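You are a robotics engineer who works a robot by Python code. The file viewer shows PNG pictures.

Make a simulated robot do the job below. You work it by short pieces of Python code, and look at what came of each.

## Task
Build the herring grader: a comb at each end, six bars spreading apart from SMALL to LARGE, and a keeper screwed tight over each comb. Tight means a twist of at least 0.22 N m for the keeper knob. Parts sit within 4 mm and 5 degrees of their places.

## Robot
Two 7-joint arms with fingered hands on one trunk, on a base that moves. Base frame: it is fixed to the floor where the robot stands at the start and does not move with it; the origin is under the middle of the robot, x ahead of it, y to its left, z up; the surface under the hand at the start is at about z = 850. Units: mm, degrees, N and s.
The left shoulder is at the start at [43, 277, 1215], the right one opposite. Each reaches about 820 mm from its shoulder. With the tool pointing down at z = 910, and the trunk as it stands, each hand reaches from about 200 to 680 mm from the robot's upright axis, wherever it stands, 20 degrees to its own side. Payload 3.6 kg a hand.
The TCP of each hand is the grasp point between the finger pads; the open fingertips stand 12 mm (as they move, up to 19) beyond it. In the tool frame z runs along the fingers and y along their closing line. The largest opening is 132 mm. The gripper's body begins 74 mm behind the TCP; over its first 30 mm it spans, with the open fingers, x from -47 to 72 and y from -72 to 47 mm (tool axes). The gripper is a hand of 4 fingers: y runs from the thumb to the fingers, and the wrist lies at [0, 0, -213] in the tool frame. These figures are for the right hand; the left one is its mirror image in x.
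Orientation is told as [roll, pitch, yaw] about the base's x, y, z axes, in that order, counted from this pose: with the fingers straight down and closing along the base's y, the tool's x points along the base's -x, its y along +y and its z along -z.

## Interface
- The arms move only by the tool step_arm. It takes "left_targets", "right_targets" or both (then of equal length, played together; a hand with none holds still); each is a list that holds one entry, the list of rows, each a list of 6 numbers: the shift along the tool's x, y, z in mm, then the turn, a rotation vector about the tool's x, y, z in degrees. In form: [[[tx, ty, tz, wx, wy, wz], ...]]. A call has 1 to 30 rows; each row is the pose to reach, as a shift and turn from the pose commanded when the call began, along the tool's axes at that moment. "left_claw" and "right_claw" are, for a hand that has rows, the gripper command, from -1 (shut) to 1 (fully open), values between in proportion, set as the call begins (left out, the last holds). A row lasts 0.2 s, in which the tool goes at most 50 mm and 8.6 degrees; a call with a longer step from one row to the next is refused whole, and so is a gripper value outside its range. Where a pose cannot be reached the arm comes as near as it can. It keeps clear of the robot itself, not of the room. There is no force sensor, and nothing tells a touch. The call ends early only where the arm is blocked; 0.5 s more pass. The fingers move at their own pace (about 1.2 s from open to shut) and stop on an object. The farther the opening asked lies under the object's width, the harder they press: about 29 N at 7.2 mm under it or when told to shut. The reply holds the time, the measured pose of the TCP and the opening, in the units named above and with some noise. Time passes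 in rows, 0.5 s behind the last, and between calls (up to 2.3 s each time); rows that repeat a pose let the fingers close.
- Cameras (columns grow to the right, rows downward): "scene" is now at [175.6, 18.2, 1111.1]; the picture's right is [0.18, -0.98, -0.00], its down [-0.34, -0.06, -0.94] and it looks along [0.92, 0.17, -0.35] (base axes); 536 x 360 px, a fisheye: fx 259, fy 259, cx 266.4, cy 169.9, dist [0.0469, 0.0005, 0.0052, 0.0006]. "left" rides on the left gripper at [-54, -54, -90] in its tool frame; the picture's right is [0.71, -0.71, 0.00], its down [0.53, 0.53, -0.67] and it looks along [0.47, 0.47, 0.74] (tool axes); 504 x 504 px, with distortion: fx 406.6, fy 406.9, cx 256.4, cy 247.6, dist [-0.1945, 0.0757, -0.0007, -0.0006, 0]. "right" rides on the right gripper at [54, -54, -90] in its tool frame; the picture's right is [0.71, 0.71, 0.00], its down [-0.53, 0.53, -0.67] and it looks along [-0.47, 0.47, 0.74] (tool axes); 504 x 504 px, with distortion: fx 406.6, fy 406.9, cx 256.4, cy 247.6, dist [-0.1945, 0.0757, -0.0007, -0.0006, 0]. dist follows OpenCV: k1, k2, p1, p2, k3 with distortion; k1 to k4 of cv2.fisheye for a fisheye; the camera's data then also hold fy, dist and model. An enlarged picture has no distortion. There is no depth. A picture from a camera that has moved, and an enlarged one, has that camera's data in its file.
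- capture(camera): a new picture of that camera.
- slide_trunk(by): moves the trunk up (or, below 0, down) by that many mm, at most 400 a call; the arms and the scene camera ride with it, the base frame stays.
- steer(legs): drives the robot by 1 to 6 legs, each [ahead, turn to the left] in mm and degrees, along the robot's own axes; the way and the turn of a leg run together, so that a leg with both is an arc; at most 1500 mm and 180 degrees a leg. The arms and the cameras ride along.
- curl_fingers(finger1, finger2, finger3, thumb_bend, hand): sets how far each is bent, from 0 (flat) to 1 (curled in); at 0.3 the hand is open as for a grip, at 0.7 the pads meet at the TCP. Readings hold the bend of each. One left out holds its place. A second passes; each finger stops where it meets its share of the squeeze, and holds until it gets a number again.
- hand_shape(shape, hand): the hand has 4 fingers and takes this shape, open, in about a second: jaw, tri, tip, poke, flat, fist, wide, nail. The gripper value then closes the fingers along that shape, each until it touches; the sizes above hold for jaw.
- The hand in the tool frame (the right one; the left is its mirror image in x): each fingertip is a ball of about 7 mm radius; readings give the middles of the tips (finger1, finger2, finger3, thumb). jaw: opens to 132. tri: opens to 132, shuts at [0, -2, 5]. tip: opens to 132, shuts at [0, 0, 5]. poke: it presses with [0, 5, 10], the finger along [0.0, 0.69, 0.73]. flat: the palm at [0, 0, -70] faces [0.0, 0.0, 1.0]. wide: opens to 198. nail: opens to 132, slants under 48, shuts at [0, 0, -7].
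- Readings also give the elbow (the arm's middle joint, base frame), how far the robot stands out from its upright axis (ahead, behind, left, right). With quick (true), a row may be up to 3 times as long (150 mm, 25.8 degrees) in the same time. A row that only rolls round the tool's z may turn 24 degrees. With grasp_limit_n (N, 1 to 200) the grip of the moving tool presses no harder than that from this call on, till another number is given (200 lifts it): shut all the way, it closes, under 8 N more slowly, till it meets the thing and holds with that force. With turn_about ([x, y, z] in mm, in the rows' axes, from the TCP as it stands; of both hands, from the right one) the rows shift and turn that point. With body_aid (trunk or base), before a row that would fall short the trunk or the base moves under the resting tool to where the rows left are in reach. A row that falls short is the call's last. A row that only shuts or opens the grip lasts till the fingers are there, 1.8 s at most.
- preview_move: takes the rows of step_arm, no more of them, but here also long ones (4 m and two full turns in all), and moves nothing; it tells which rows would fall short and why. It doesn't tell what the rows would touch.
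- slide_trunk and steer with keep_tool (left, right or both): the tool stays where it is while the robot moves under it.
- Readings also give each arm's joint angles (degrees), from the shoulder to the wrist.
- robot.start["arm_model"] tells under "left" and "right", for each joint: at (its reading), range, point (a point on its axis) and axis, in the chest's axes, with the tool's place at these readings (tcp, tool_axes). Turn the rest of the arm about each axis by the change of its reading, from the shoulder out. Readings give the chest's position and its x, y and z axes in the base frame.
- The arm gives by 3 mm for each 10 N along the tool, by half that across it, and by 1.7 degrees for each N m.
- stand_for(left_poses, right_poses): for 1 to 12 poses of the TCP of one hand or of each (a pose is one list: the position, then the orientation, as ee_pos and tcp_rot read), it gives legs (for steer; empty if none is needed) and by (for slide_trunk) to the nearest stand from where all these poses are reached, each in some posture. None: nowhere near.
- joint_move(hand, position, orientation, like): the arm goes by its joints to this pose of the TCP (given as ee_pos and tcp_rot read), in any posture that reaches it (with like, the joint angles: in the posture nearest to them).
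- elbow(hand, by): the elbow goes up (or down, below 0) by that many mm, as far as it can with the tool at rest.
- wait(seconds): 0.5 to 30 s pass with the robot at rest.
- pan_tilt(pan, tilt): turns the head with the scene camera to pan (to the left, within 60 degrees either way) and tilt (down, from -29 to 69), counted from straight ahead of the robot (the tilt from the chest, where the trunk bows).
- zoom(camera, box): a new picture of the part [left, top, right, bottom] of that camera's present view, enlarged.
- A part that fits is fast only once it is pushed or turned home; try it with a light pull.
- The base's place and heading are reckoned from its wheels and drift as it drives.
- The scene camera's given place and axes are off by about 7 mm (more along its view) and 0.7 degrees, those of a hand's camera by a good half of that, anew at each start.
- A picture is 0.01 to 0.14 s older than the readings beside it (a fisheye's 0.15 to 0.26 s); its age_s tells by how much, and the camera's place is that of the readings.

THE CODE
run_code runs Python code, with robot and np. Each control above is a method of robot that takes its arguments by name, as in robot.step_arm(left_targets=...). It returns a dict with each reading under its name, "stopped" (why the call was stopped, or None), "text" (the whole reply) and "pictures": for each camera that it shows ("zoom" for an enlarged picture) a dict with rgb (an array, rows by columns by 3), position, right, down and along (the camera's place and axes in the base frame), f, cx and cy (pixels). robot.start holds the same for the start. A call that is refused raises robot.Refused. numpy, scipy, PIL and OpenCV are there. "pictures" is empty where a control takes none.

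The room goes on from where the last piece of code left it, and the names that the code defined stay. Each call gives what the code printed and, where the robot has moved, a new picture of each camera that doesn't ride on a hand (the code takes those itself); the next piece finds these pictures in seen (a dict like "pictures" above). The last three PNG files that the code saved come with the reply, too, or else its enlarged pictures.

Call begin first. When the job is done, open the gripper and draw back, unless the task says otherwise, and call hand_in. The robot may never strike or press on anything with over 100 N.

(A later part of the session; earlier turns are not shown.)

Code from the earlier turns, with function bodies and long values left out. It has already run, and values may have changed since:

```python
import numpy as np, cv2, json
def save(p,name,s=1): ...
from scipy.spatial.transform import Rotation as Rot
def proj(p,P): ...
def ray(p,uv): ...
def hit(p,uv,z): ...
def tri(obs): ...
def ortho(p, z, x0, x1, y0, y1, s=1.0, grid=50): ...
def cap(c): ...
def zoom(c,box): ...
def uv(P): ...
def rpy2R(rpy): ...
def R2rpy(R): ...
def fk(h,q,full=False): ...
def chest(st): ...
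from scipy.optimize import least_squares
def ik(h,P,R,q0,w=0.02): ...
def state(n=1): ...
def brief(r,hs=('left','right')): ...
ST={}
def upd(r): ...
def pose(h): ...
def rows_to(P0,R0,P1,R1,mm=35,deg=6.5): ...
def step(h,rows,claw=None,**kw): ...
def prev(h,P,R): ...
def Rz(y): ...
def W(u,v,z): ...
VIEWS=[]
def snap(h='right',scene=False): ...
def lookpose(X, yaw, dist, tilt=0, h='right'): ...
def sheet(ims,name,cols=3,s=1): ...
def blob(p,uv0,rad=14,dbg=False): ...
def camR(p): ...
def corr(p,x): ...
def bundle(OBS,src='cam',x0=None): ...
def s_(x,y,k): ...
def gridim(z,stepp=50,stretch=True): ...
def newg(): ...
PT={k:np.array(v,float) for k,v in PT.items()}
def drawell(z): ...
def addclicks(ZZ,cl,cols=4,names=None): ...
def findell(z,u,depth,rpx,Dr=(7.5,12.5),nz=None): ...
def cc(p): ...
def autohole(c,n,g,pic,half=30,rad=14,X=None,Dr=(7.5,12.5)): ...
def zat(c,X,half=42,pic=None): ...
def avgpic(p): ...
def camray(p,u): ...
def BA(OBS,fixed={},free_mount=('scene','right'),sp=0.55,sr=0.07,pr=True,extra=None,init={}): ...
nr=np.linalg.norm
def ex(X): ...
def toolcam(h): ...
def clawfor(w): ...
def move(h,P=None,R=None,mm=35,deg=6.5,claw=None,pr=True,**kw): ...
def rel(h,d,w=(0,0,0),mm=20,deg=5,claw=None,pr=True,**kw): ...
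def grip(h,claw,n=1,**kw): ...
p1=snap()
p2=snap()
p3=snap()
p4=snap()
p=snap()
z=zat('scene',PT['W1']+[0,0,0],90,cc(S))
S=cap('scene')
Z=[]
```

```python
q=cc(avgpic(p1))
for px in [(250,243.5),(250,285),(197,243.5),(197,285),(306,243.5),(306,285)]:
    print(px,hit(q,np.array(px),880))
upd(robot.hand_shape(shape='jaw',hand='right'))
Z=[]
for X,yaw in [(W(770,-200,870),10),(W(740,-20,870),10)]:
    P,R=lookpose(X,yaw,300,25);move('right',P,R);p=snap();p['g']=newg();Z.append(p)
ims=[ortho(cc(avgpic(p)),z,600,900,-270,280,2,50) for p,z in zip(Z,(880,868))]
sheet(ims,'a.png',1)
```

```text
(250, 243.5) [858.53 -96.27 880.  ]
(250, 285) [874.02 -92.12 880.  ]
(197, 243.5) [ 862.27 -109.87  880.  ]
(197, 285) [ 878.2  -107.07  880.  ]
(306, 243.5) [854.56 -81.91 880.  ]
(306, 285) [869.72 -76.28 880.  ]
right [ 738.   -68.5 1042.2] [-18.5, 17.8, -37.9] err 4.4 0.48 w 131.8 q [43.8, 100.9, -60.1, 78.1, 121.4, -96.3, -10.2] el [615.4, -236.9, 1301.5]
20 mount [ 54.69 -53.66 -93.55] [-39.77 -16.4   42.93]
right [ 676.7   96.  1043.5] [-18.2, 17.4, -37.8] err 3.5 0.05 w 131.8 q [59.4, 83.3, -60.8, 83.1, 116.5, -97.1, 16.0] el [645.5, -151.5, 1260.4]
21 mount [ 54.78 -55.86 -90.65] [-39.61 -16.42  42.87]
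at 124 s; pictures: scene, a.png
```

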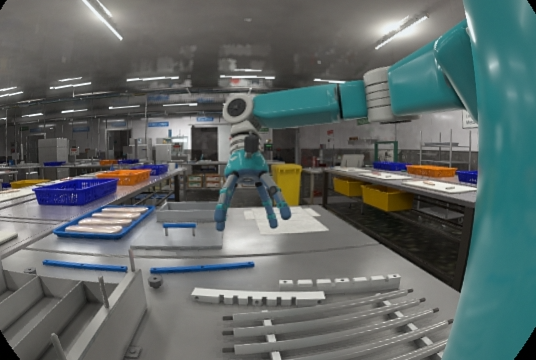

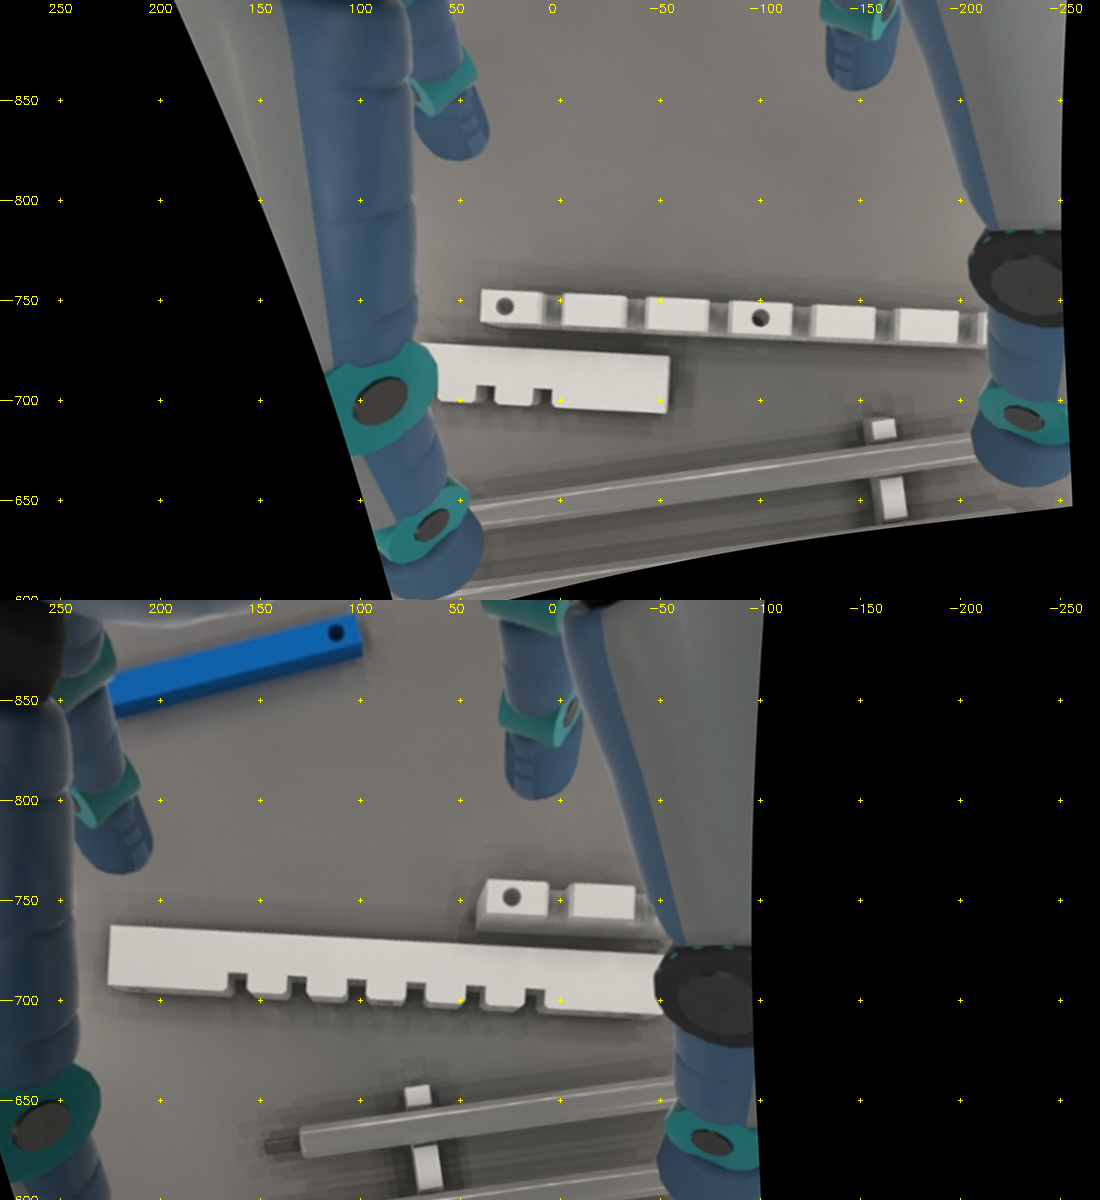

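```python
def curl(h,f1=None,f2=None,f3=None,t=None,pr=True):
    a={k:float(v) for k,v in dict(finger1=f1,finger2=f2,finger3=f3,thumb_bend=t).items() if v is not None}
    r=upd(robot.curl_fingers(hand=h,**a))
    if pr: print('curl',a,'->',r[h+'_bend'],r[h+'_fingertips'],'w',r[h+'_gripper_width'],r['stopped'])
    return r
move('right',W(600,-60,1050),Rz(10),pr=False)
upd(robot.pan_tilt(pan=-58,tilt=5));S=cap('scene');S['cam']='scene';Z=[]
for b1,b2 in [(0,.4),(.03,.5),(.06,.55),(.1,.6),(.15,.65),(.0,.7),(0,.8),(0,.9)]:
    curl('right',b1,b2,b1,b2)
    if b2 in (.55,.65,.8): Z.append(zat('scene',pose('right')[0]+[0,0,40],75,cc(S)))
sheet(Z,'a.png',3,1)
```

```text
curl {'finger1': 0.0, 'finger2': 0.4, 'finger3': 0.0, 'thumb_bend': 0.4} -> [0.0, 0.4, 0.0, 0.38] [[98.0, 0.0, -11.3], [0.4, 57.3, 4.3], [-99.0, -0.8, -11.3], [0.1, -57.4, 5.1]] w 99.5 None
curl {'finger1': 0.03, 'finger2': 0.5, 'finger3': 0.03, 'thumb_bend': 0.5} -> [0.0, 0.5, 0.01, 0.5] [[98.0, 0.0, -11.3], [-0.6, 40.0, 5.4], [-98.2, 0.6, -10.9], [-0.7, -40.1, 4.8]] w 92.5 None
curl {'finger1': 0.06, 'finger2': 0.55, 'finger3': 0.06, 'thumb_bend': 0.55} -> [0.05, 0.55, 0.07, 0.55] [[96.3, -0.4, -9.3], [-0.3, 31.0, 5.0], [-95.1, -0.6, -8.5], [-0.3, -31.6, 4.4]] w 87.0 None
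curl {'finger1': 0.1, 'finger2': 0.6, 'finger3': 0.1, 'thumb_bend': 0.6} -> [0.07, 0.6, 0.1, 0.6] [[93.7, 0.3, -7.5], [0.3, 23.4, 5.6], [-92.9, -0.4, -6.7], [-0.3, -23.3, 4.9]] w 82.7 None
curl {'finger1': 0.15, 'finger2': 0.65, 'finger3': 0.15, 'thumb_bend': 0.65} -> [0.15, 0.65, 0.15, 0.65] [[88.1, -0.3, -2.7], [0.1, 15.1, 4.3], [-88.1, 1.0, -3.2], [0.2, -15.0, 4.7]] w 74.8 None
curl {'finger1': 0.0, 'finger2': 0.7, 'finger3': 0.0, 'thumb_bend': 0.7} -> [0.0, 0.7, 0.05, 0.7] [[98.9, 0.5, -12.3], [0.4, 7.7, 4.9], [-96.1, -0.7, -10.9], [0.1, -7.1, 6.3]] w 85.9 None
curl {'finger1': 0.0, 'finger2': 0.8, 'finger3': 0.0, 'thumb_bend': 0.8} -> [0.0, 0.71, 0.05, 0.73] [[98.9, 0.5, -12.3], [0.0, 6.6, 3.1], [-96.1, -0.7, -10.9], [0.6, -0.9, 2.5]] w 85.1 None
curl {'finger1': 0.0, 'finger2': 0.9, 'finger3': 0.0, 'thumb_bend': 0.9} -> [0.0, 0.68, 0.05, 0.86] [[98.9, 0.5, -12.3], [0.1, 10.5, 4.5], [-96.1, -0.7, -10.9], [0.1, 10.8, -10.4]] w 84.9 None
at 136 s; pictures: scene, a.png
```

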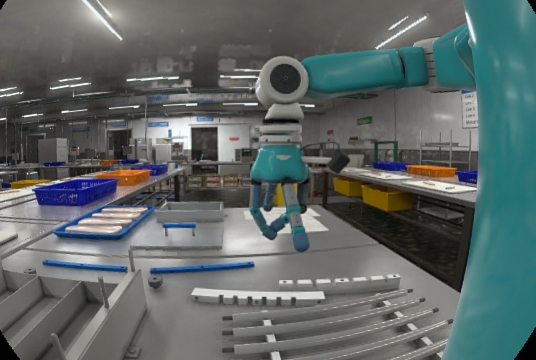

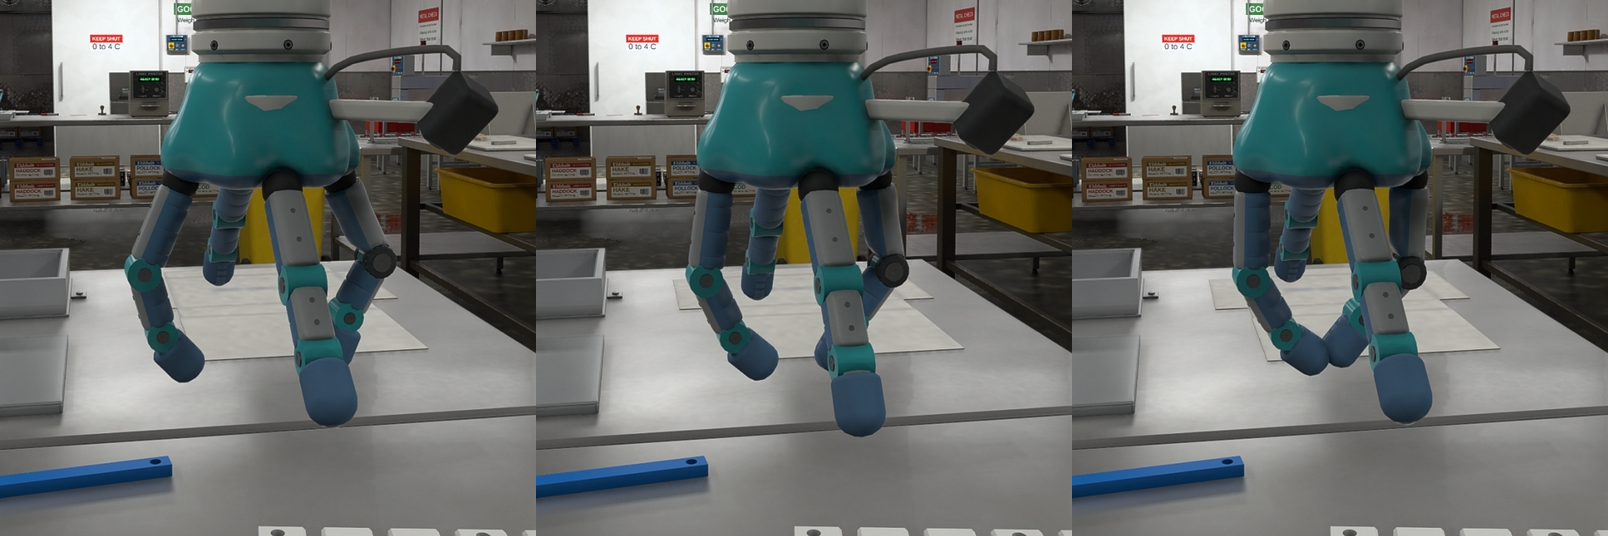

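```python
def holeat(p,X,z=None,rad=None):
    q=cc(avgpic(p));u=proj(q,X);d=(X-q['position'])@q['along'];b=blob(p,u,int(max(9,406*8.5/d)))
    return hit(q,b[0],X[2] if z is None else z),b
v=VIEWS[20]
W1,_=holeat(v,np.array([741.3,-100.2,880]));W2,_=holeat(v,np.array([747,27.5,880]));print(W1,W2,nr(W1-W2))
angW=np.degrees(np.arctan2(*(W2-W1)[[1,0]]));print(angW)
curl('right',0,.55,0,.55)
step('right',[[0]*6],grasp_limit_n=12);print(ST['right_fingertips'])
Rg=Rz(angW-180)
move('right',W1+[0,0,80],Rg)
move('right',W1+[0,0,22],Rg,mm=20)
p=snap();h1,b=holeat(p,W1);print(h1-W1,b)
upd(robot.pan_tilt(pan=-58,tilt=25));S=cap('scene');S['cam']='scene';z=zat('scene',W1+[0,0,20],70,cc(S))
sheet([p,z],'a.png',2,1.5)
```

```text
[ 740.89 -100.28  880.  ] [746.68  27.46 880.  ] 127.864701014367
87.40374258304655
curl {'finger1': 0.0, 'finger2': 0.55, 'finger3': 0.0, 'thumb_bend': 0.55} -> [0.0, 0.55, 0.05, 0.56] [[98.9, 0.5, -12.3], [0.1, 31.1, 4.9], [-96.1, -0.7, -10.9], [0.0, -30.8, 5.7]] w 90.4 None
[[98.6, 0.6, -12.9], [0.1, 31.1, 4.9], [-96.1, -0.7, -10.9], [0.0, -31.9, 6.4]]
right [ 739.  -100.9  962.2] [-0.4, -0.2, -92.7] err 3.0 0.46 w 93.2 q [34.4, 114.2, -70.0, 104.6, 108.3, -53.1, 57.3] el [584.6, -275.6, 1342.3]
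right [ 739.9 -100.4  901.7] [0.0, -0.3, -92.6] err 1.0 0.30 w 93.2 q [30.8, 106.8, -72.2, 100.9, 102.7, -47.1, 59.9] el [598.1, -265.0, 1308.9]
22 mount [ 54.83 -56.27 -91.19] [-39.77 -16.49  43.05]
[-0.1  -0.52  0.  ] (array([254.34, 197.35]), 21.49370765686035, 25.976709365844727)
at 144 s; pictures: scene, a.png
```

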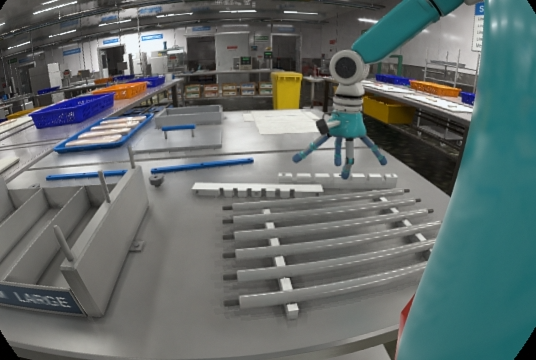

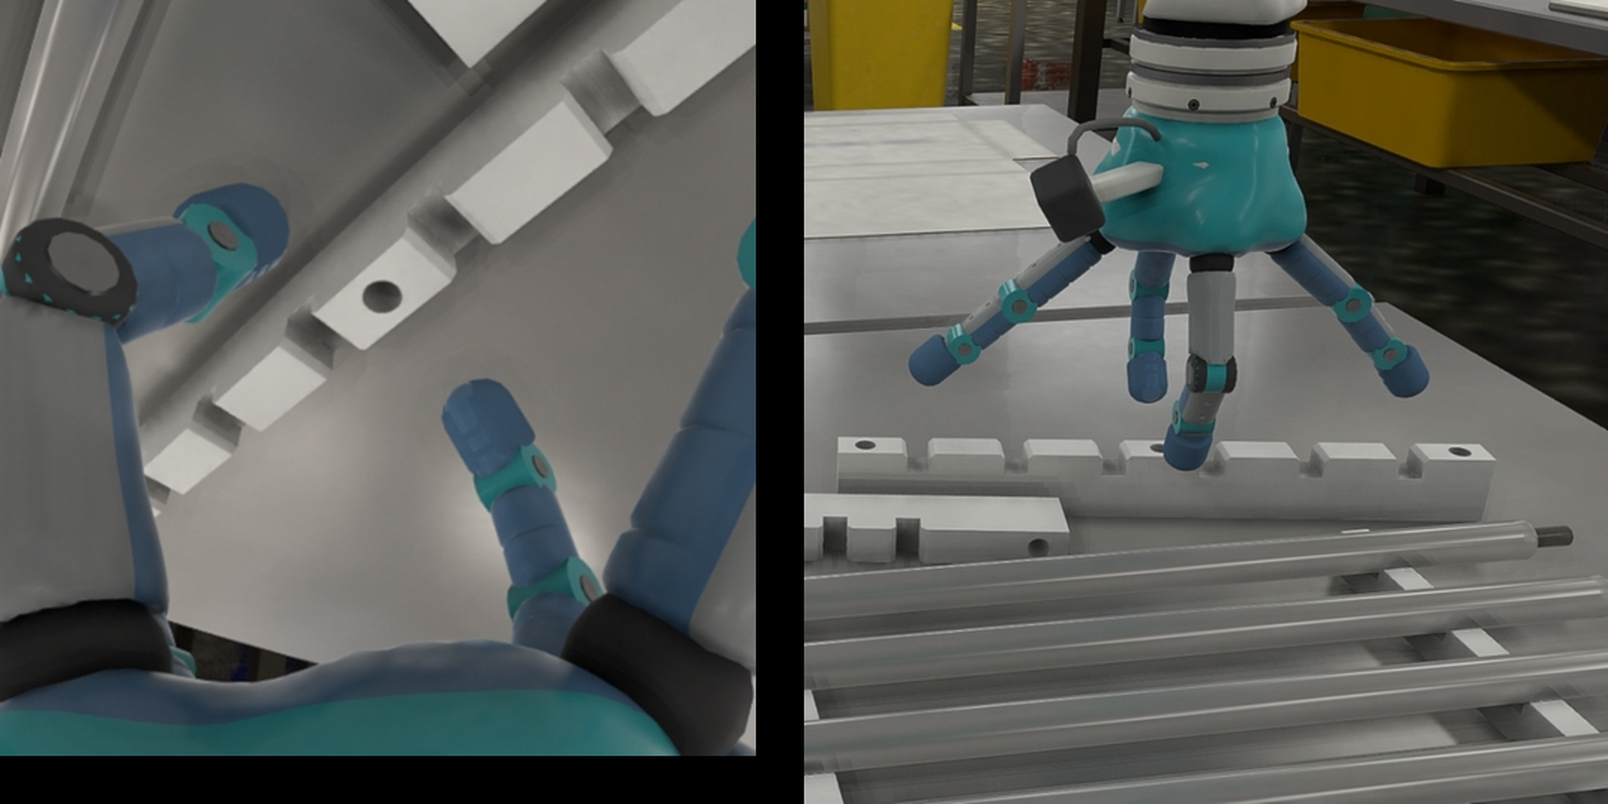

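```python
move('right',W1+[0,0,-3.5],Rg,mm=8)
print(ST['right_fingertips'])
curl('right',None,.69,None,.69)
def hb(p,u0,r=28):
    b=blob(p,u0,r);return None if b is None else b[0]
p=snap();u0=proj(cc(avgpic(p)),W1);print(u0,hb(p,u0))
rel('right',[0,0,6],mm=3)
for i in range(3):
    r=upd(robot.wait(seconds=3));p=cap('right');print(r['right_fingertips'],hb(p,u0))
z=zat('scene',W1+[0,0,20],70,cc(S))
sheet([p,z],'a.png',2,1.5)
```

```text
right [742.  -98.2 875.9] [0.0, 0.2, -92.7] err 2.4 0.23 w 93.2 q [29.4, 103.4, -73.0, 98.4, 101.3, -44.6, 60.1] el [606.1, -259.9, 1290.1]
[[100.9, -0.2, -14.7], [0.1, 31.1, 4.9], [-96.1, -0.7, -10.9], [0.0, -31.9, 6.4]]
curl {'finger2': 0.69, 'thumb_bend': 0.69} -> [0.0, 0.59, 0.0, 0.69] [[100.9, -0.2, -14.7], [-0.6, 23.3, 9.3], [-99.2, 0.0, -12.9], [0.2, -10.5, 6.2]] w 89.3 None
23 mount [ 52.86 -55.64 -91.92] [-39.76 -16.45  42.9 ]
[246.83 244.42] [254.62 251.7 ]
right [ 742.1 -101.4  880.7] [0.0, 0.2, -92.7] w 89.4
[[100.9, -0.2, -14.7], [-0.2, 16.5, 8.5], [-99.1, 0.3, -11.7], [-0.3, -8.6, 6.1]] [258.02 243.03]
[[100.9, -0.2, -14.7], [-0.2, 16.5, 8.5], [-99.1, 0.3, -11.7], [-0.3, -8.6, 6.1]] [258.03 243.02]
[[100.9, -0.2, -14.7], [-0.2, 16.5, 8.5], [-99.1, 0.3, -11.7], [-0.3, -8.6, 6.1]] [258.02 243.02]
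at 157 s; pictures: scene, a.png
```

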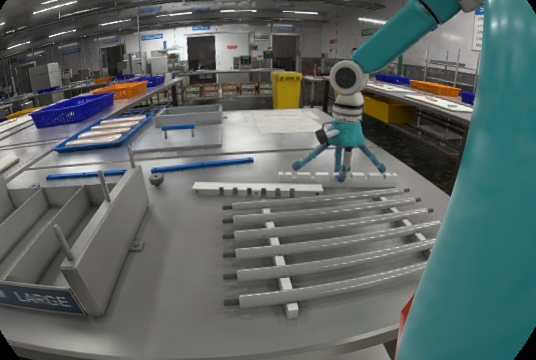

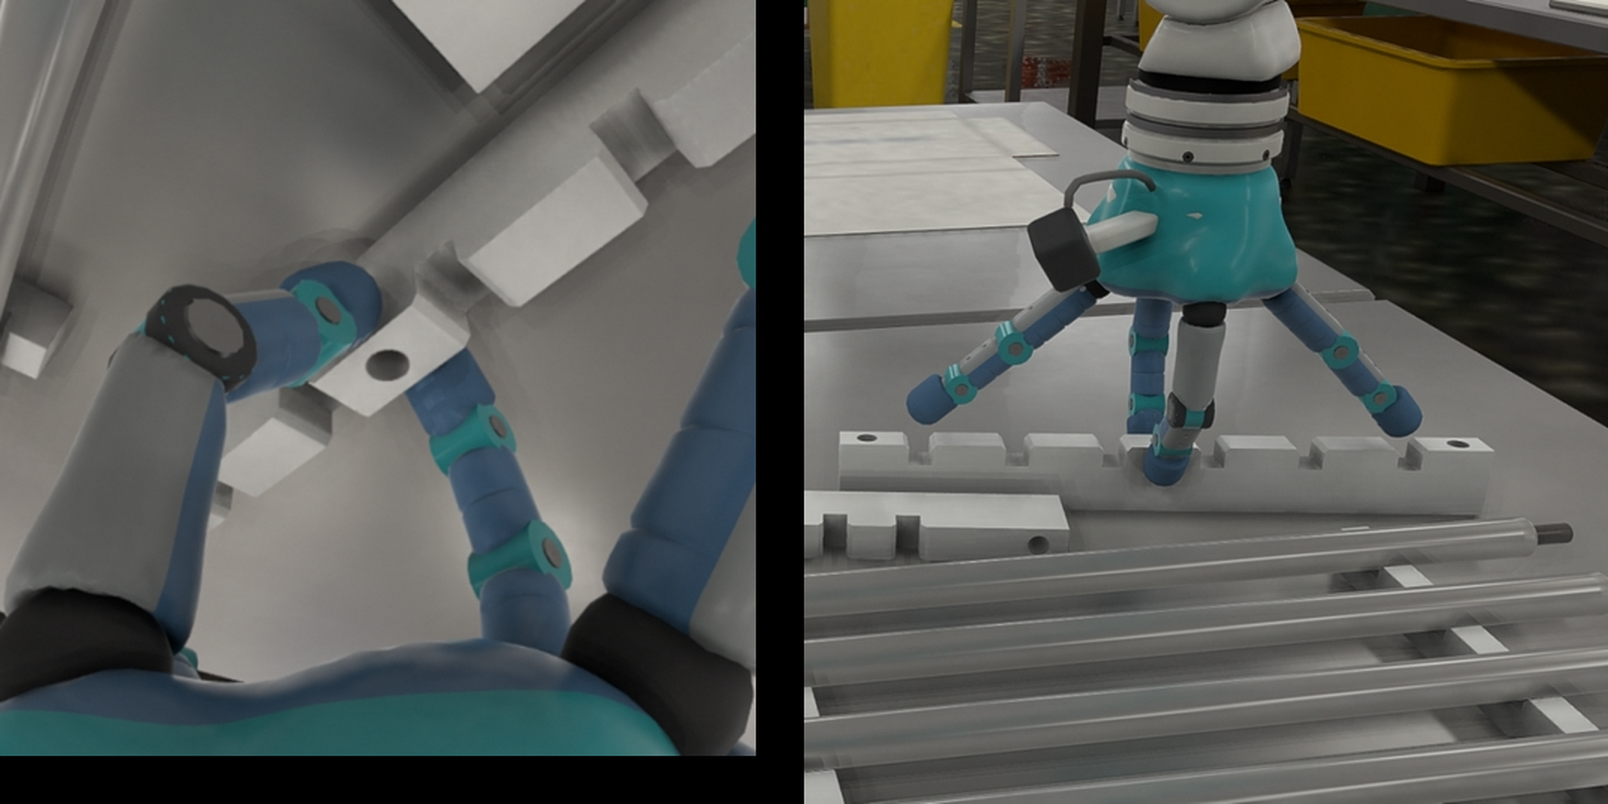

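```python
from scipy.ndimage import map_coordinates, gaussian_filter
def seg(a,b,n=None,stp=3):
    a=np.array(a,float);b=np.array(b,float);n=n or max(2,int(nr(b-a)/stp));t=(np.arange(n)+.5)/n
    return np.c_[a+np.outer(t,b-a),np.tile((b-a)/nr(b-a),(n,1))]
def circ(c,r,n=24,ax=(0,1)):
    t=np.arange(n)*2*np.pi/n;P=np.tile(np.array(c,float),(n,1));T=np.zeros((n,3))
    P[:,ax[0]]+=r*np.cos(t);P[:,ax[1]]+=r*np.sin(t);T[:,ax[0]]=-np.sin(t);T[:,ax[1]]=np.cos(t);return np.c_[P,T]
def fingermask(p,grow=4):
    im=np.asarray(p['rgb']).astype(int);m=((im[...,2]-im[...,0]>14)|(im[...,1]-im[...,0]>25)).astype(np.uint8)
    return cv2.dilate(m,np.ones((2*grow+1,)*2,np.uint8))>0
def comb_edges(pitch,side,xr=(-140,140)):
    sl=np.array([-2.5,-1.5,-.5,.5,1.5,2.5])*pitch;b=np.r_[-140,np.ravel([[s-6.5,s+6.5] for s in sl]),140].reshape(-1,2);E=[]
    for a_,c_ in b:
        for y in (-8,8): E.append(seg([a_+1.5,y,0],[c_-1.5,y,0]))
    E+=[circ([x,0,0],4.65) for x in (-128,0,128)]
    E+=[seg([-138,8*side,-30],[138,8*side,-30],stp=4)]+[seg([s*140,-7,0],[s*140,7,0],stp=2) for s in(-1,1)]
    E=np.vstack(E);return E[(E[:,0]>xr[0])&(E[:,0]<xr[1])]
def edgefit(views,T0,R0,rngs=(8,4,2.5,2),prior=(5,5,5,5,5,5),mins=2.5,pr=True):
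    # views: list of (picture with true pose, edges (n x 6), mask or None, px scale). returns origin, rotation
    x=np.zeros(6);G=[gaussian_filter(np.asarray(v[0]['rgb']).astype(float).mean(2) if len(v)<5 else v[4],.7*max(1,v[3]/2)) for v in views]
    def ps(x): return T0+R0@x[:3],R0@Rot.from_rotvec(np.radians(x[3:])).as_matrix()
    for rg in rngs:
        T,R=ps(x);M=[]
        for v,g in zip(views,G):
            p,E,mask,sc=v[:4];X=T+E[:,:3]@R.T;u=proj(p,X);t=proj(p,X+E[:,3:]@R.T*.2)-u;t/=nr(t,axis=1,keepdims=True);n=np.c_[-t[:,1],t[:,0]]
            H,Wd=g.shape;m=rg*sc+2;ok=np.isfinite(u).all(1)&(u[:,0]>m)&(u[:,0]<Wd-m)&(u[:,1]>m)&(u[:,1]<H-m)
            ok&=nr(ray(p,np.nan_to_num(u))-(X-p['position'])/nr(X-p['position'],axis=1,keepdims=True),axis=1)<.01
            if mask is not None: ok[ok]&=~mask[u[ok,1].astype(int),u[ok,0].astype(int)]
            u,n,t,E2=u[ok],n[ok],t[ok],E[ok];s=np.arange(-rg*sc-.5,rg*sc+.6,.25)
            I=0
            for k in (-1,0,1):
                Q=u[:,None]+s[None,:,None]*n[:,None]+k*t[:,None]*max(1,sc/2);I=I+map_coordinates(g,[Q[...,1],Q[...,0]],order=1)/3
            d=np.abs(I[:,4:]-I[:,:-4]);d=gaussian_filter(d,(0,1.5));ss=s[2:-2];k=(d*np.exp(-.5*(ss/(rg*sc))**2)).argmax(1)
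            for _ in range(4):
                a_=np.arange(len(k));k=np.clip(k,1,len(ss)-2);k=k+(d[a_,k+1]>d[a_,k])-1*((d[a_,k-1]>d[a_,k])&(d[a_,k+1]<=d[a_,k]))
            good=(d[np.arange(len(k)),k]>mins/max(1,sc/2))&(k>0)&(k<len(ss)-1)
            M.append((p,E2[good,:3],(u+ss[k][:,None]*n)[good],n[good],max(1,sc/2)))
        def f(x):
            T,R=ps(x);return np.concatenate([((proj(p,T+X@R.T)-u)*n).sum(1)/(.35*w) for p,X,u,n,w in M]+[x/np.array(prior,float)])
        s=least_squares(f,x,loss='cauchy',f_scale=1.5);x=s.x
    T,R=ps(x);r=s.fun[:-6];sd=np.sqrt(np.diag(np.linalg.pinv(s.jac.T@s.jac)))
    if pr: print('edgefit n',[len(m[1]) for m in M],'inl %.2f'%np.mean(np.abs(r)<2),'med %.2f'%np.median(np.abs(r)),'dx',x,'sd',sd)
    return T,R,M
def overlay(p,E,T,R,s=2,M=None,col=(255,0,0)):
    im=cv2.resize(np.ascontiguousarray(p['rgb']),None,fx=s,fy=s,interpolation=cv2.INTER_CUBIC)
    for u in proj(p,T+E[:,:3]@R.T):
        if np.isfinite(u).all() and abs(u).max()<3000: cv2.circle(im,tuple(np.round((u+.5)*s-.5).astype(int).tolist()),1,col,-1)
    if M is not None:
        for u in M[2]: cv2.circle(im,tuple(np.round((u+.5)*s-.5).astype(int).tolist()),1,(0,255,0),-1)
    return im
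def intool(p,h='right'):
    q=dict(p);C,Rc=toolcam(h);q['position']=C;q['right'],q['down'],q['along']=Rc.T;return q
def polymask(polys,shape=(504,504)):
    m=np.zeros(shape,np.uint8)
    for pl in polys: cv2.fillPoly(m,[np.array(pl,np.int32)],1)
    return m>0
PM=polymask([[(0,225),(100,190),(170,215),(150,290),(130,440),(0,440)],[(0,430),(504,430),(504,504),(0,504)],[(504,130),(485,160),(400,400),(504,450)]])
RCT=np.diag([1.,-1,-1])  # comb frame in the tool frame
q=intool(p);E=comb_edges(41.6,1,(-75,100))
T0=hit(q,hb(p,u0),-4.5);print(T0)
T,R,M=edgefit([(q,E,fingermask(p)|PM,1)],T0,RCT,rngs=(10,6,4,2.5,2))
print(T,np.degrees(Rot.from_matrix(RCT.T@R).as_rotvec()))
save(overlay(q,E,T,R,2,M[0]),'a.png')
```

```text
[ 2.02  1.2  -4.5 ]
edgefit n [86] inl 1.00 med 0.69 dx [-3.93 -4.02 -6.29  4.45 -0.13  0.49] sd [0.15 0.14 0.22 0.1  0.26 0.17]
[-1.91  5.21  1.79] [ 4.45 -0.13  0.49]
at 157 s; pictures: a.png
```

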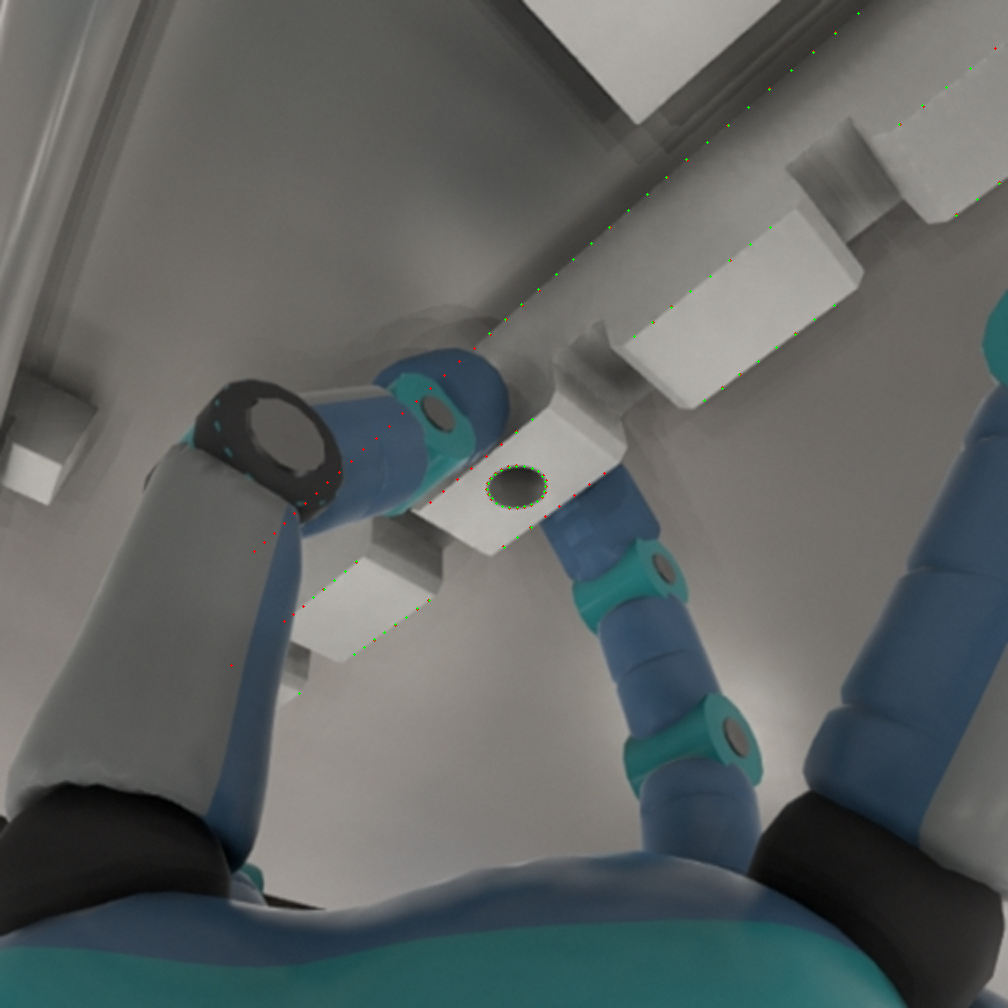

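```python
z=zoom('right',[180,160,350,330]);z['cam']='right';zq=intool(z)
im=cv2.resize(np.ascontiguousarray(z['rgb']),None,fx=1.5,fy=1.5)
for t in ST['right_fingertips']:
    X=np.array(t);u=proj(zq,X)*1.5
    if np.isfinite(u).all() and abs(u).max()<2000: cv2.circle(im,tuple(np.round(u).astype(int).tolist()),int(1.5*7*z['f']/((X-zq['position'])@zq['along'])),(255,0,0),1)
z2=zat('scene',W1+[0,0,0],22,cc(S));z3=zat('scene',W1+[-5,-110,0],22,cc(S))
sheet([im,cv2.resize(z2['rgb'],None,fx=1.4,fy=1.4)],'a.png',2);save(z3,'b.png',1.4)
```

```text
at 157 s; pictures: a.png, b.png
```

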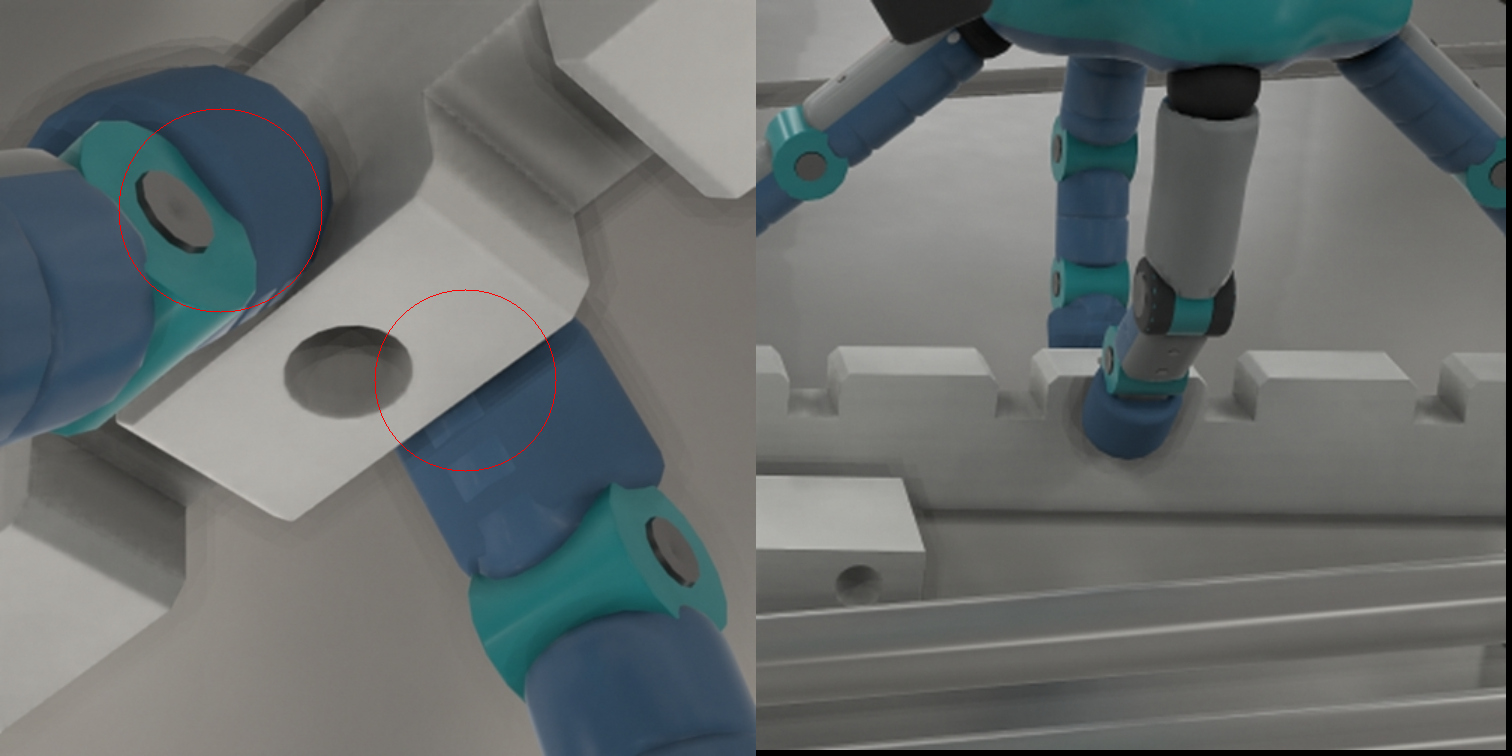

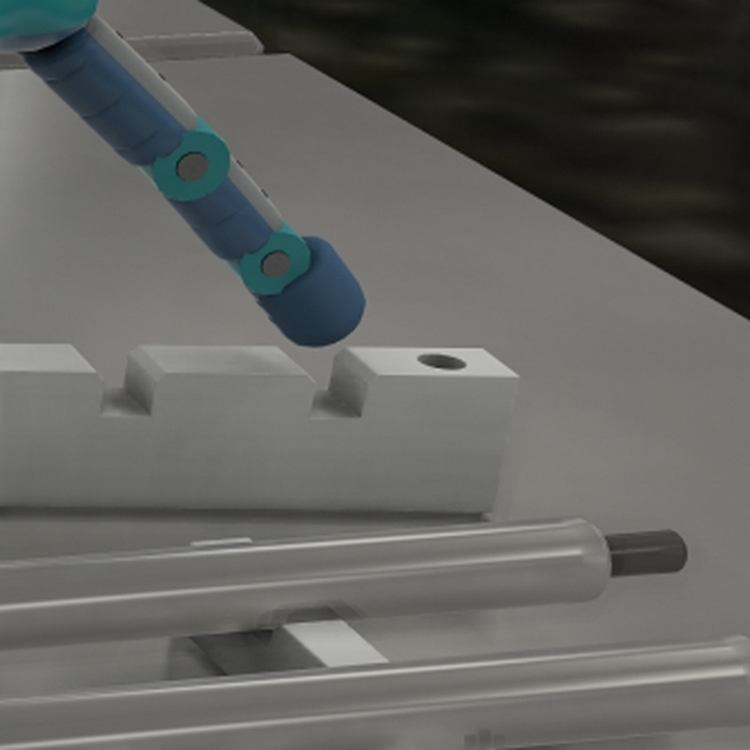

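```python
curl('right',None,.58,None,.58)
rel('right',[0,0,-5.5],mm=3,grasp_limit_n=200)
def fitcomb(pitch,T0=None,R0=None,name='a.png',rngs=(10,6,4,2.5,2),pr=True,mask=None,h='right',side=1):
    p=cap(h);p['cam']=h;q=intool(p,h);E=comb_edges(pitch,side,(-75,100));R0=RCT if R0 is None else R0
    if T0 is None:
        T0=np.array([0,0,-4.]);u=hb(p,proj(q,T0),34);T0=hit(q,u,-4)
    T,R,M=edgefit([(q,E,fingermask(p)|(PM if mask is None else mask),1)],T0,R0,rngs=rngs,pr=False)
    if pr: print('comb in tool',T,np.degrees(Rot.from_matrix(RCT.T@R).as_rotvec()),len(M[0][1]),'tcp z',pose(h)[0][2])
    if name: save(overlay(q,E,T,R,2,M[0]),name)
    return T,R
def comb_edges(pitch,side,xr=(-140,140),ch=6.5):
    sl=np.array([-2.5,-1.5,-.5,.5,1.5,2.5])*pitch;b=np.r_[-140,np.ravel([[s-ch,s+ch] for s in sl]),140].reshape(-1,2);E=[]
    for a_,c_ in b:
        for y in (-8,8): E.append(seg([a_+1.5,y,0],[c_-1.5,y,0]))
        E.append(seg([a_,-6,0],[a_,6,0],stp=2))
    E+=[circ([x,0,0],4.65) for x in (-128,0,128)]
    E+=[seg([-138,8*side,-30],[138,8*side,-30],stp=4),seg([140,-7,0],[140,7,0],stp=2)]
    E=np.vstack(E);return E[(E[:,0]>xr[0])&(E[:,0]<xr[1])]
T,R=fitcomb(41.6)
curl('right',None,.63,None,.63)
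curl('right',None,.72,None,.72)
T,R=fitcomb(41.6,name='b.png')
rel('right',[0,0,6],mm=3);print(ST['right_fingertips'])
T,R=fitcomb(41.6,T,R,name='c.png')
```

```text
curl {'finger2': 0.58, 'thumb_bend': 0.58} -> [0.0, 0.57, 0.0, 0.58] [[100.9, -0.2, -14.7], [-0.2, 27.2, 5.9], [-99.1, 0.3, -11.7], [-0.5, -25.9, 4.8]] w 91.7 None
right [ 741.3 -101.1  875.9] [0.0, 0.2, -92.7] w 89.0
comb in tool [-1.45  2.27 -3.43] [0.   0.23 0.24] 111 tcp z 875.9
curl {'finger2': 0.63, 'thumb_bend': 0.63} -> [0.0, 0.63, 0.0, 0.63] [[99.2, 0.0, -11.8], [-0.2, 17.4, 6.6], [-99.1, 0.3, -11.7], [0.0, -18.7, 5.0]] w 86.5 None
curl {'finger2': 0.72, 'thumb_bend': 0.72} -> [0.0, 0.57, 0.0, 0.71] [[99.2, 0.0, -11.8], [0.1, 24.8, 10.9], [-99.1, 0.3, -11.7], [-0.6, 4.2, 1.0]] w 84.4 None
comb in tool [ 5.39 -4.6  -3.04] [-10.54 -38.25  13.22] 38 tcp z 876.4
right [ 741.  -100.6  881.2] [0.0, 0.2, -92.7] w 84.4
[[99.2, 0.0, -11.8], [0.1, 24.8, 10.9], [-99.1, 0.3, -11.7], [-0.5, 3.9, -0.1]]
comb in tool [  3.48 -18.34 -34.09] [-16.38  -0.75   0.24] 37 tcp z 881.2
at 161 s; pictures: scene, a.png, b.png, c.png
```

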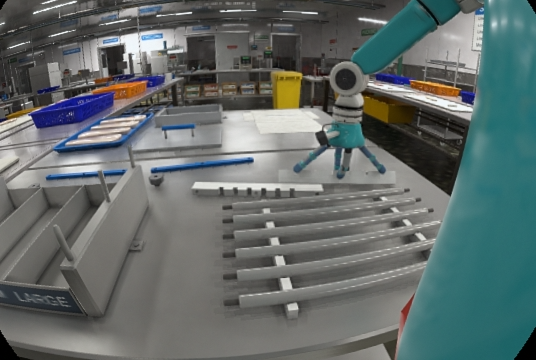

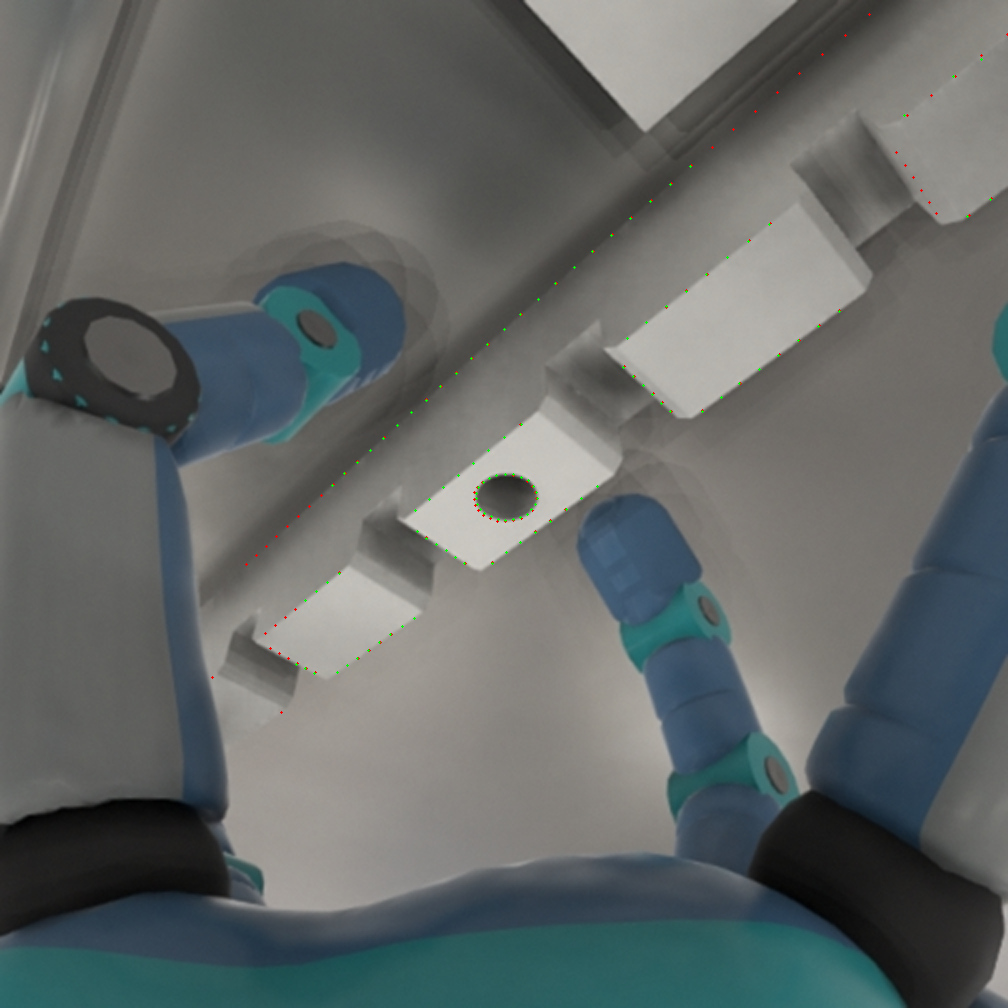

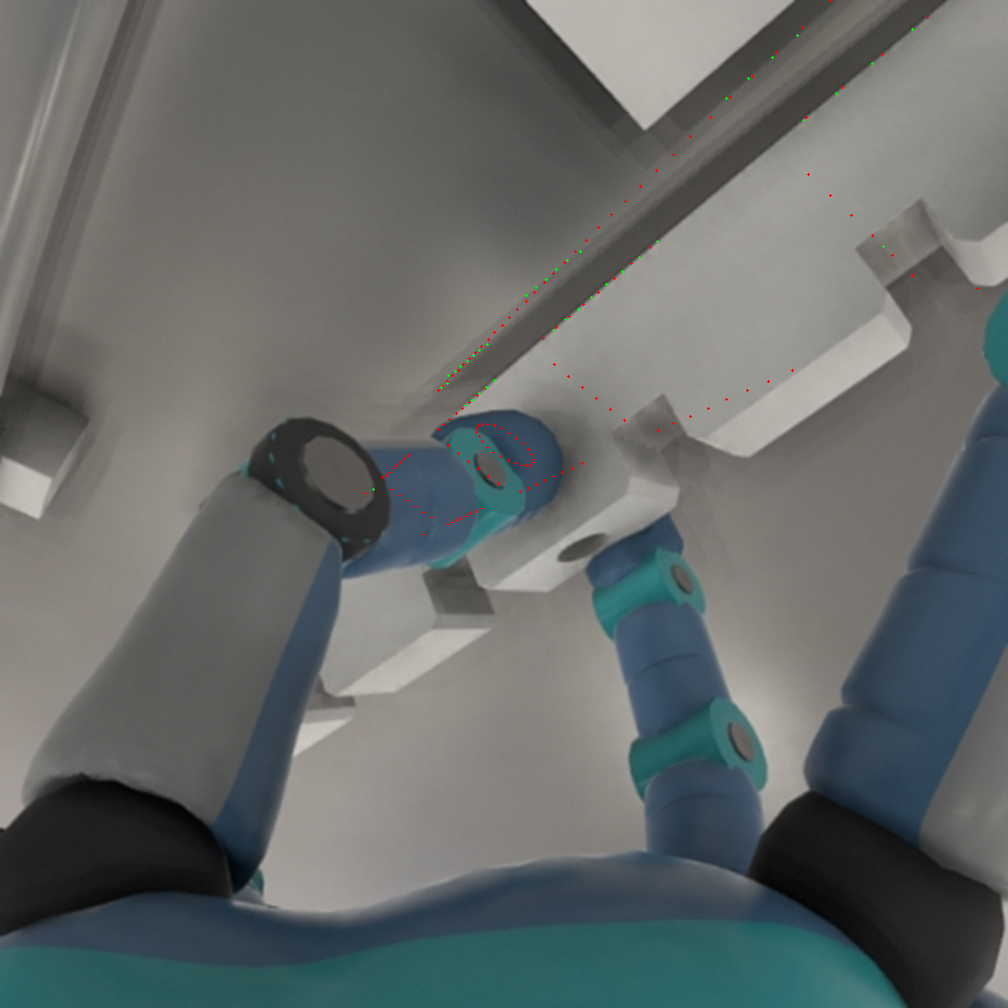

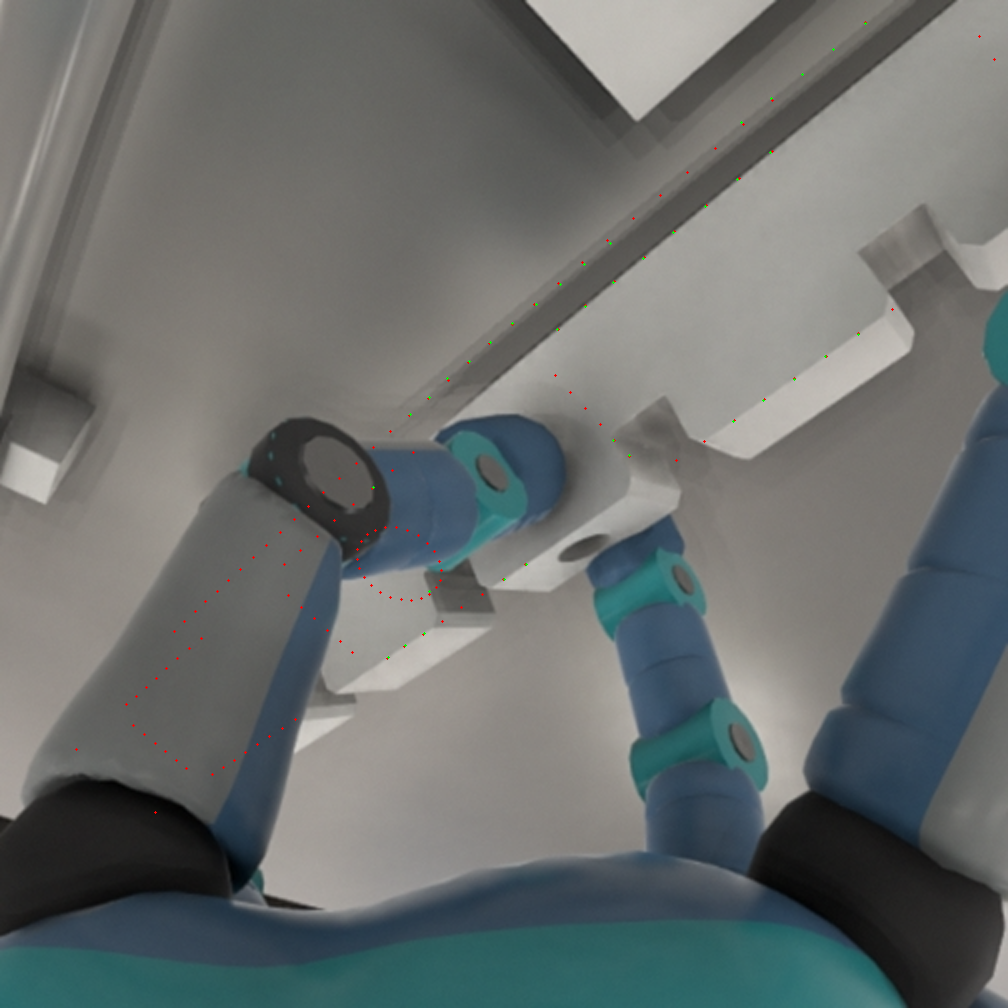

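```python
p=cap('right');p['cam']='right';q=intool(p)
R0=RCT@Rot.from_rotvec([np.radians(27),0,0]).as_matrix();T0=hit(q,np.array([291.5,273.5]),-1)
T,R=fitcomb(41.6,T0,R0,rngs=(14,10,6,4,2.5,2))
P,Rt=pose('right');print('bottom corners',[P+Rt@(T+R@np.array(c)) for c in [(0,8,-30),(0,-8,-30),(140,-8,-30),(-140,-8,-30)]])
```

```text
comb in tool [-0.63 19.18 -2.44] [29.81 -0.2   0.04] 104 tcp z 881.2
bottom corners [array([ 738.31, -100.95,  861.59]), array([ 752.18, -101.55,  853.63]), array([758.8 ,  38.29, 854.61]), array([ 745.55, -241.39,  852.65])]
at 161 s; pictures: a.png
```

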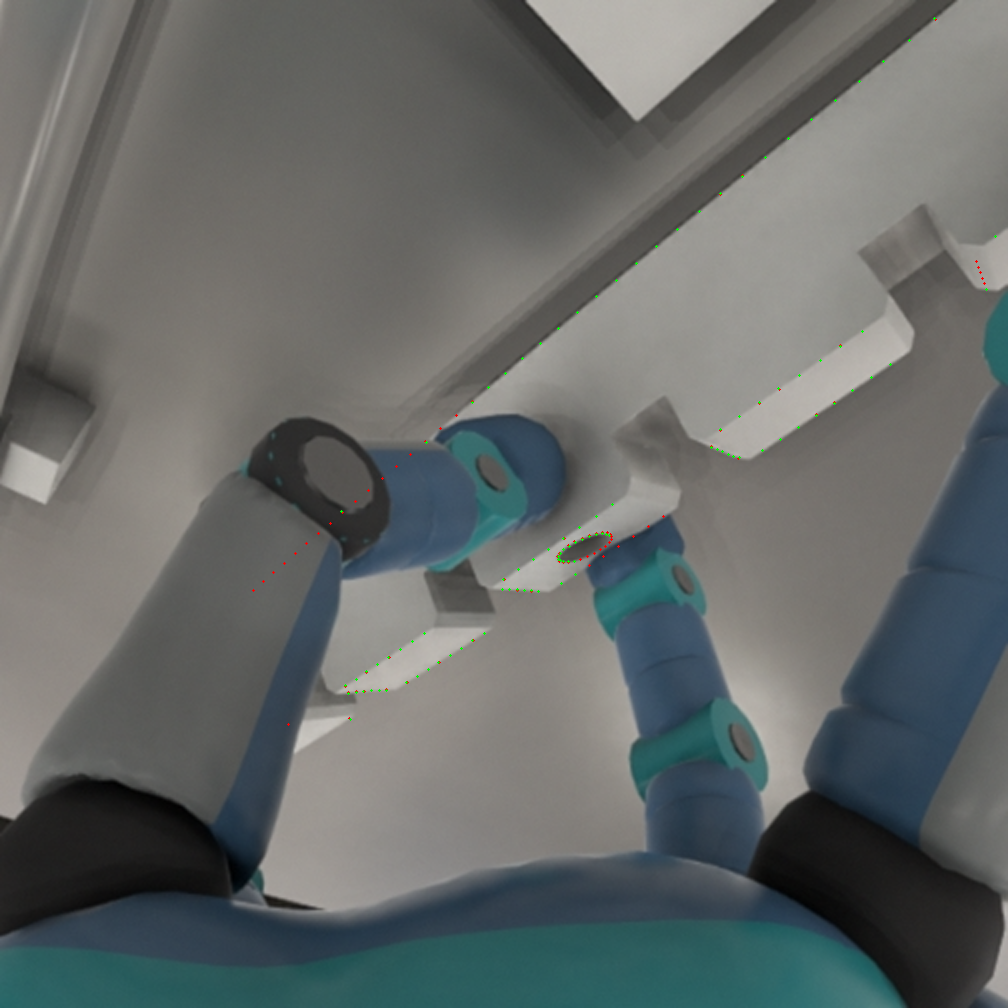

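```python
def Ryaw(a): return Rot.from_euler('z',a,degrees=True).as_matrix()
def place_pose(T,R,Xb,Rb):
    Rt=Rb@R.T;return np.array(Xb,float)-Rt@T,Rt
def objpose(h,T,R):
    P,Rt=pose(h);return P+Rt@T,Rt@R
def showobj(h,T,R):
    X,Rb=objpose(h,T,R);print('object at',X,'rpy',Rot.from_matrix(Rb).as_euler('xyz',degrees=True))
showobj('right',T,R)
rel('right',[0,0,5],mm=3)
rel('right',[65,0,0],mm=10)
P,Rt=place_pose(T,R,[820,-101,888],Ryaw(90));print(P,R2rpy(Rt));prev('right',P,Rt)
move('right',P,Rt,mm=10,deg=3)
T,R=fitcomb(41.6,T,R,rngs=(6,4,2.5,2));showobj('right',T,R)
S=cap('scene');S['cam']='scene';save(zat('scene',[800,-101,900],60,cc(S)),'b.png',1.4)
```

```text
object at [ 760.13 -102.14  883.64] rpy [29.81 -0.4  87.29]
right [ 741.7 -100.5  886.4] [0.0, 0.2, -92.7] w 84.4
right [ 807.4 -101.9  890.1] [0.0, 0.2, -92.7] w 84.4
[ 804.57 -100.38  876.34] [ 29.81  -0.18 -90.09]
every row is in reach
right fingertips at the last pose, as now bent (base frame): [[798.0, 0.0, 885.0], [830.0, -99.0, 877.0], [797.0, -198.0, 885.0], [807.0, -99.0, 876.0]]
right [804.  -96.9 874.1] [29.8, 0.2, -90.1] err 4.2 0.38 w 84.4 q [26.2, 101.3, -74.8, 105.4, 41.8, -38.8, 108.5] el [610.8, -258.0, 1282.8]
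comb in tool [-0.87 19.12 -2.24] [29.16 -0.01 -0.16] 99 tcp z 874.1
object at [819.47 -97.84 885.54] rpy [-0.64 -0.25 89.75]
at 167 s; pictures: scene, a.png, b.png
```

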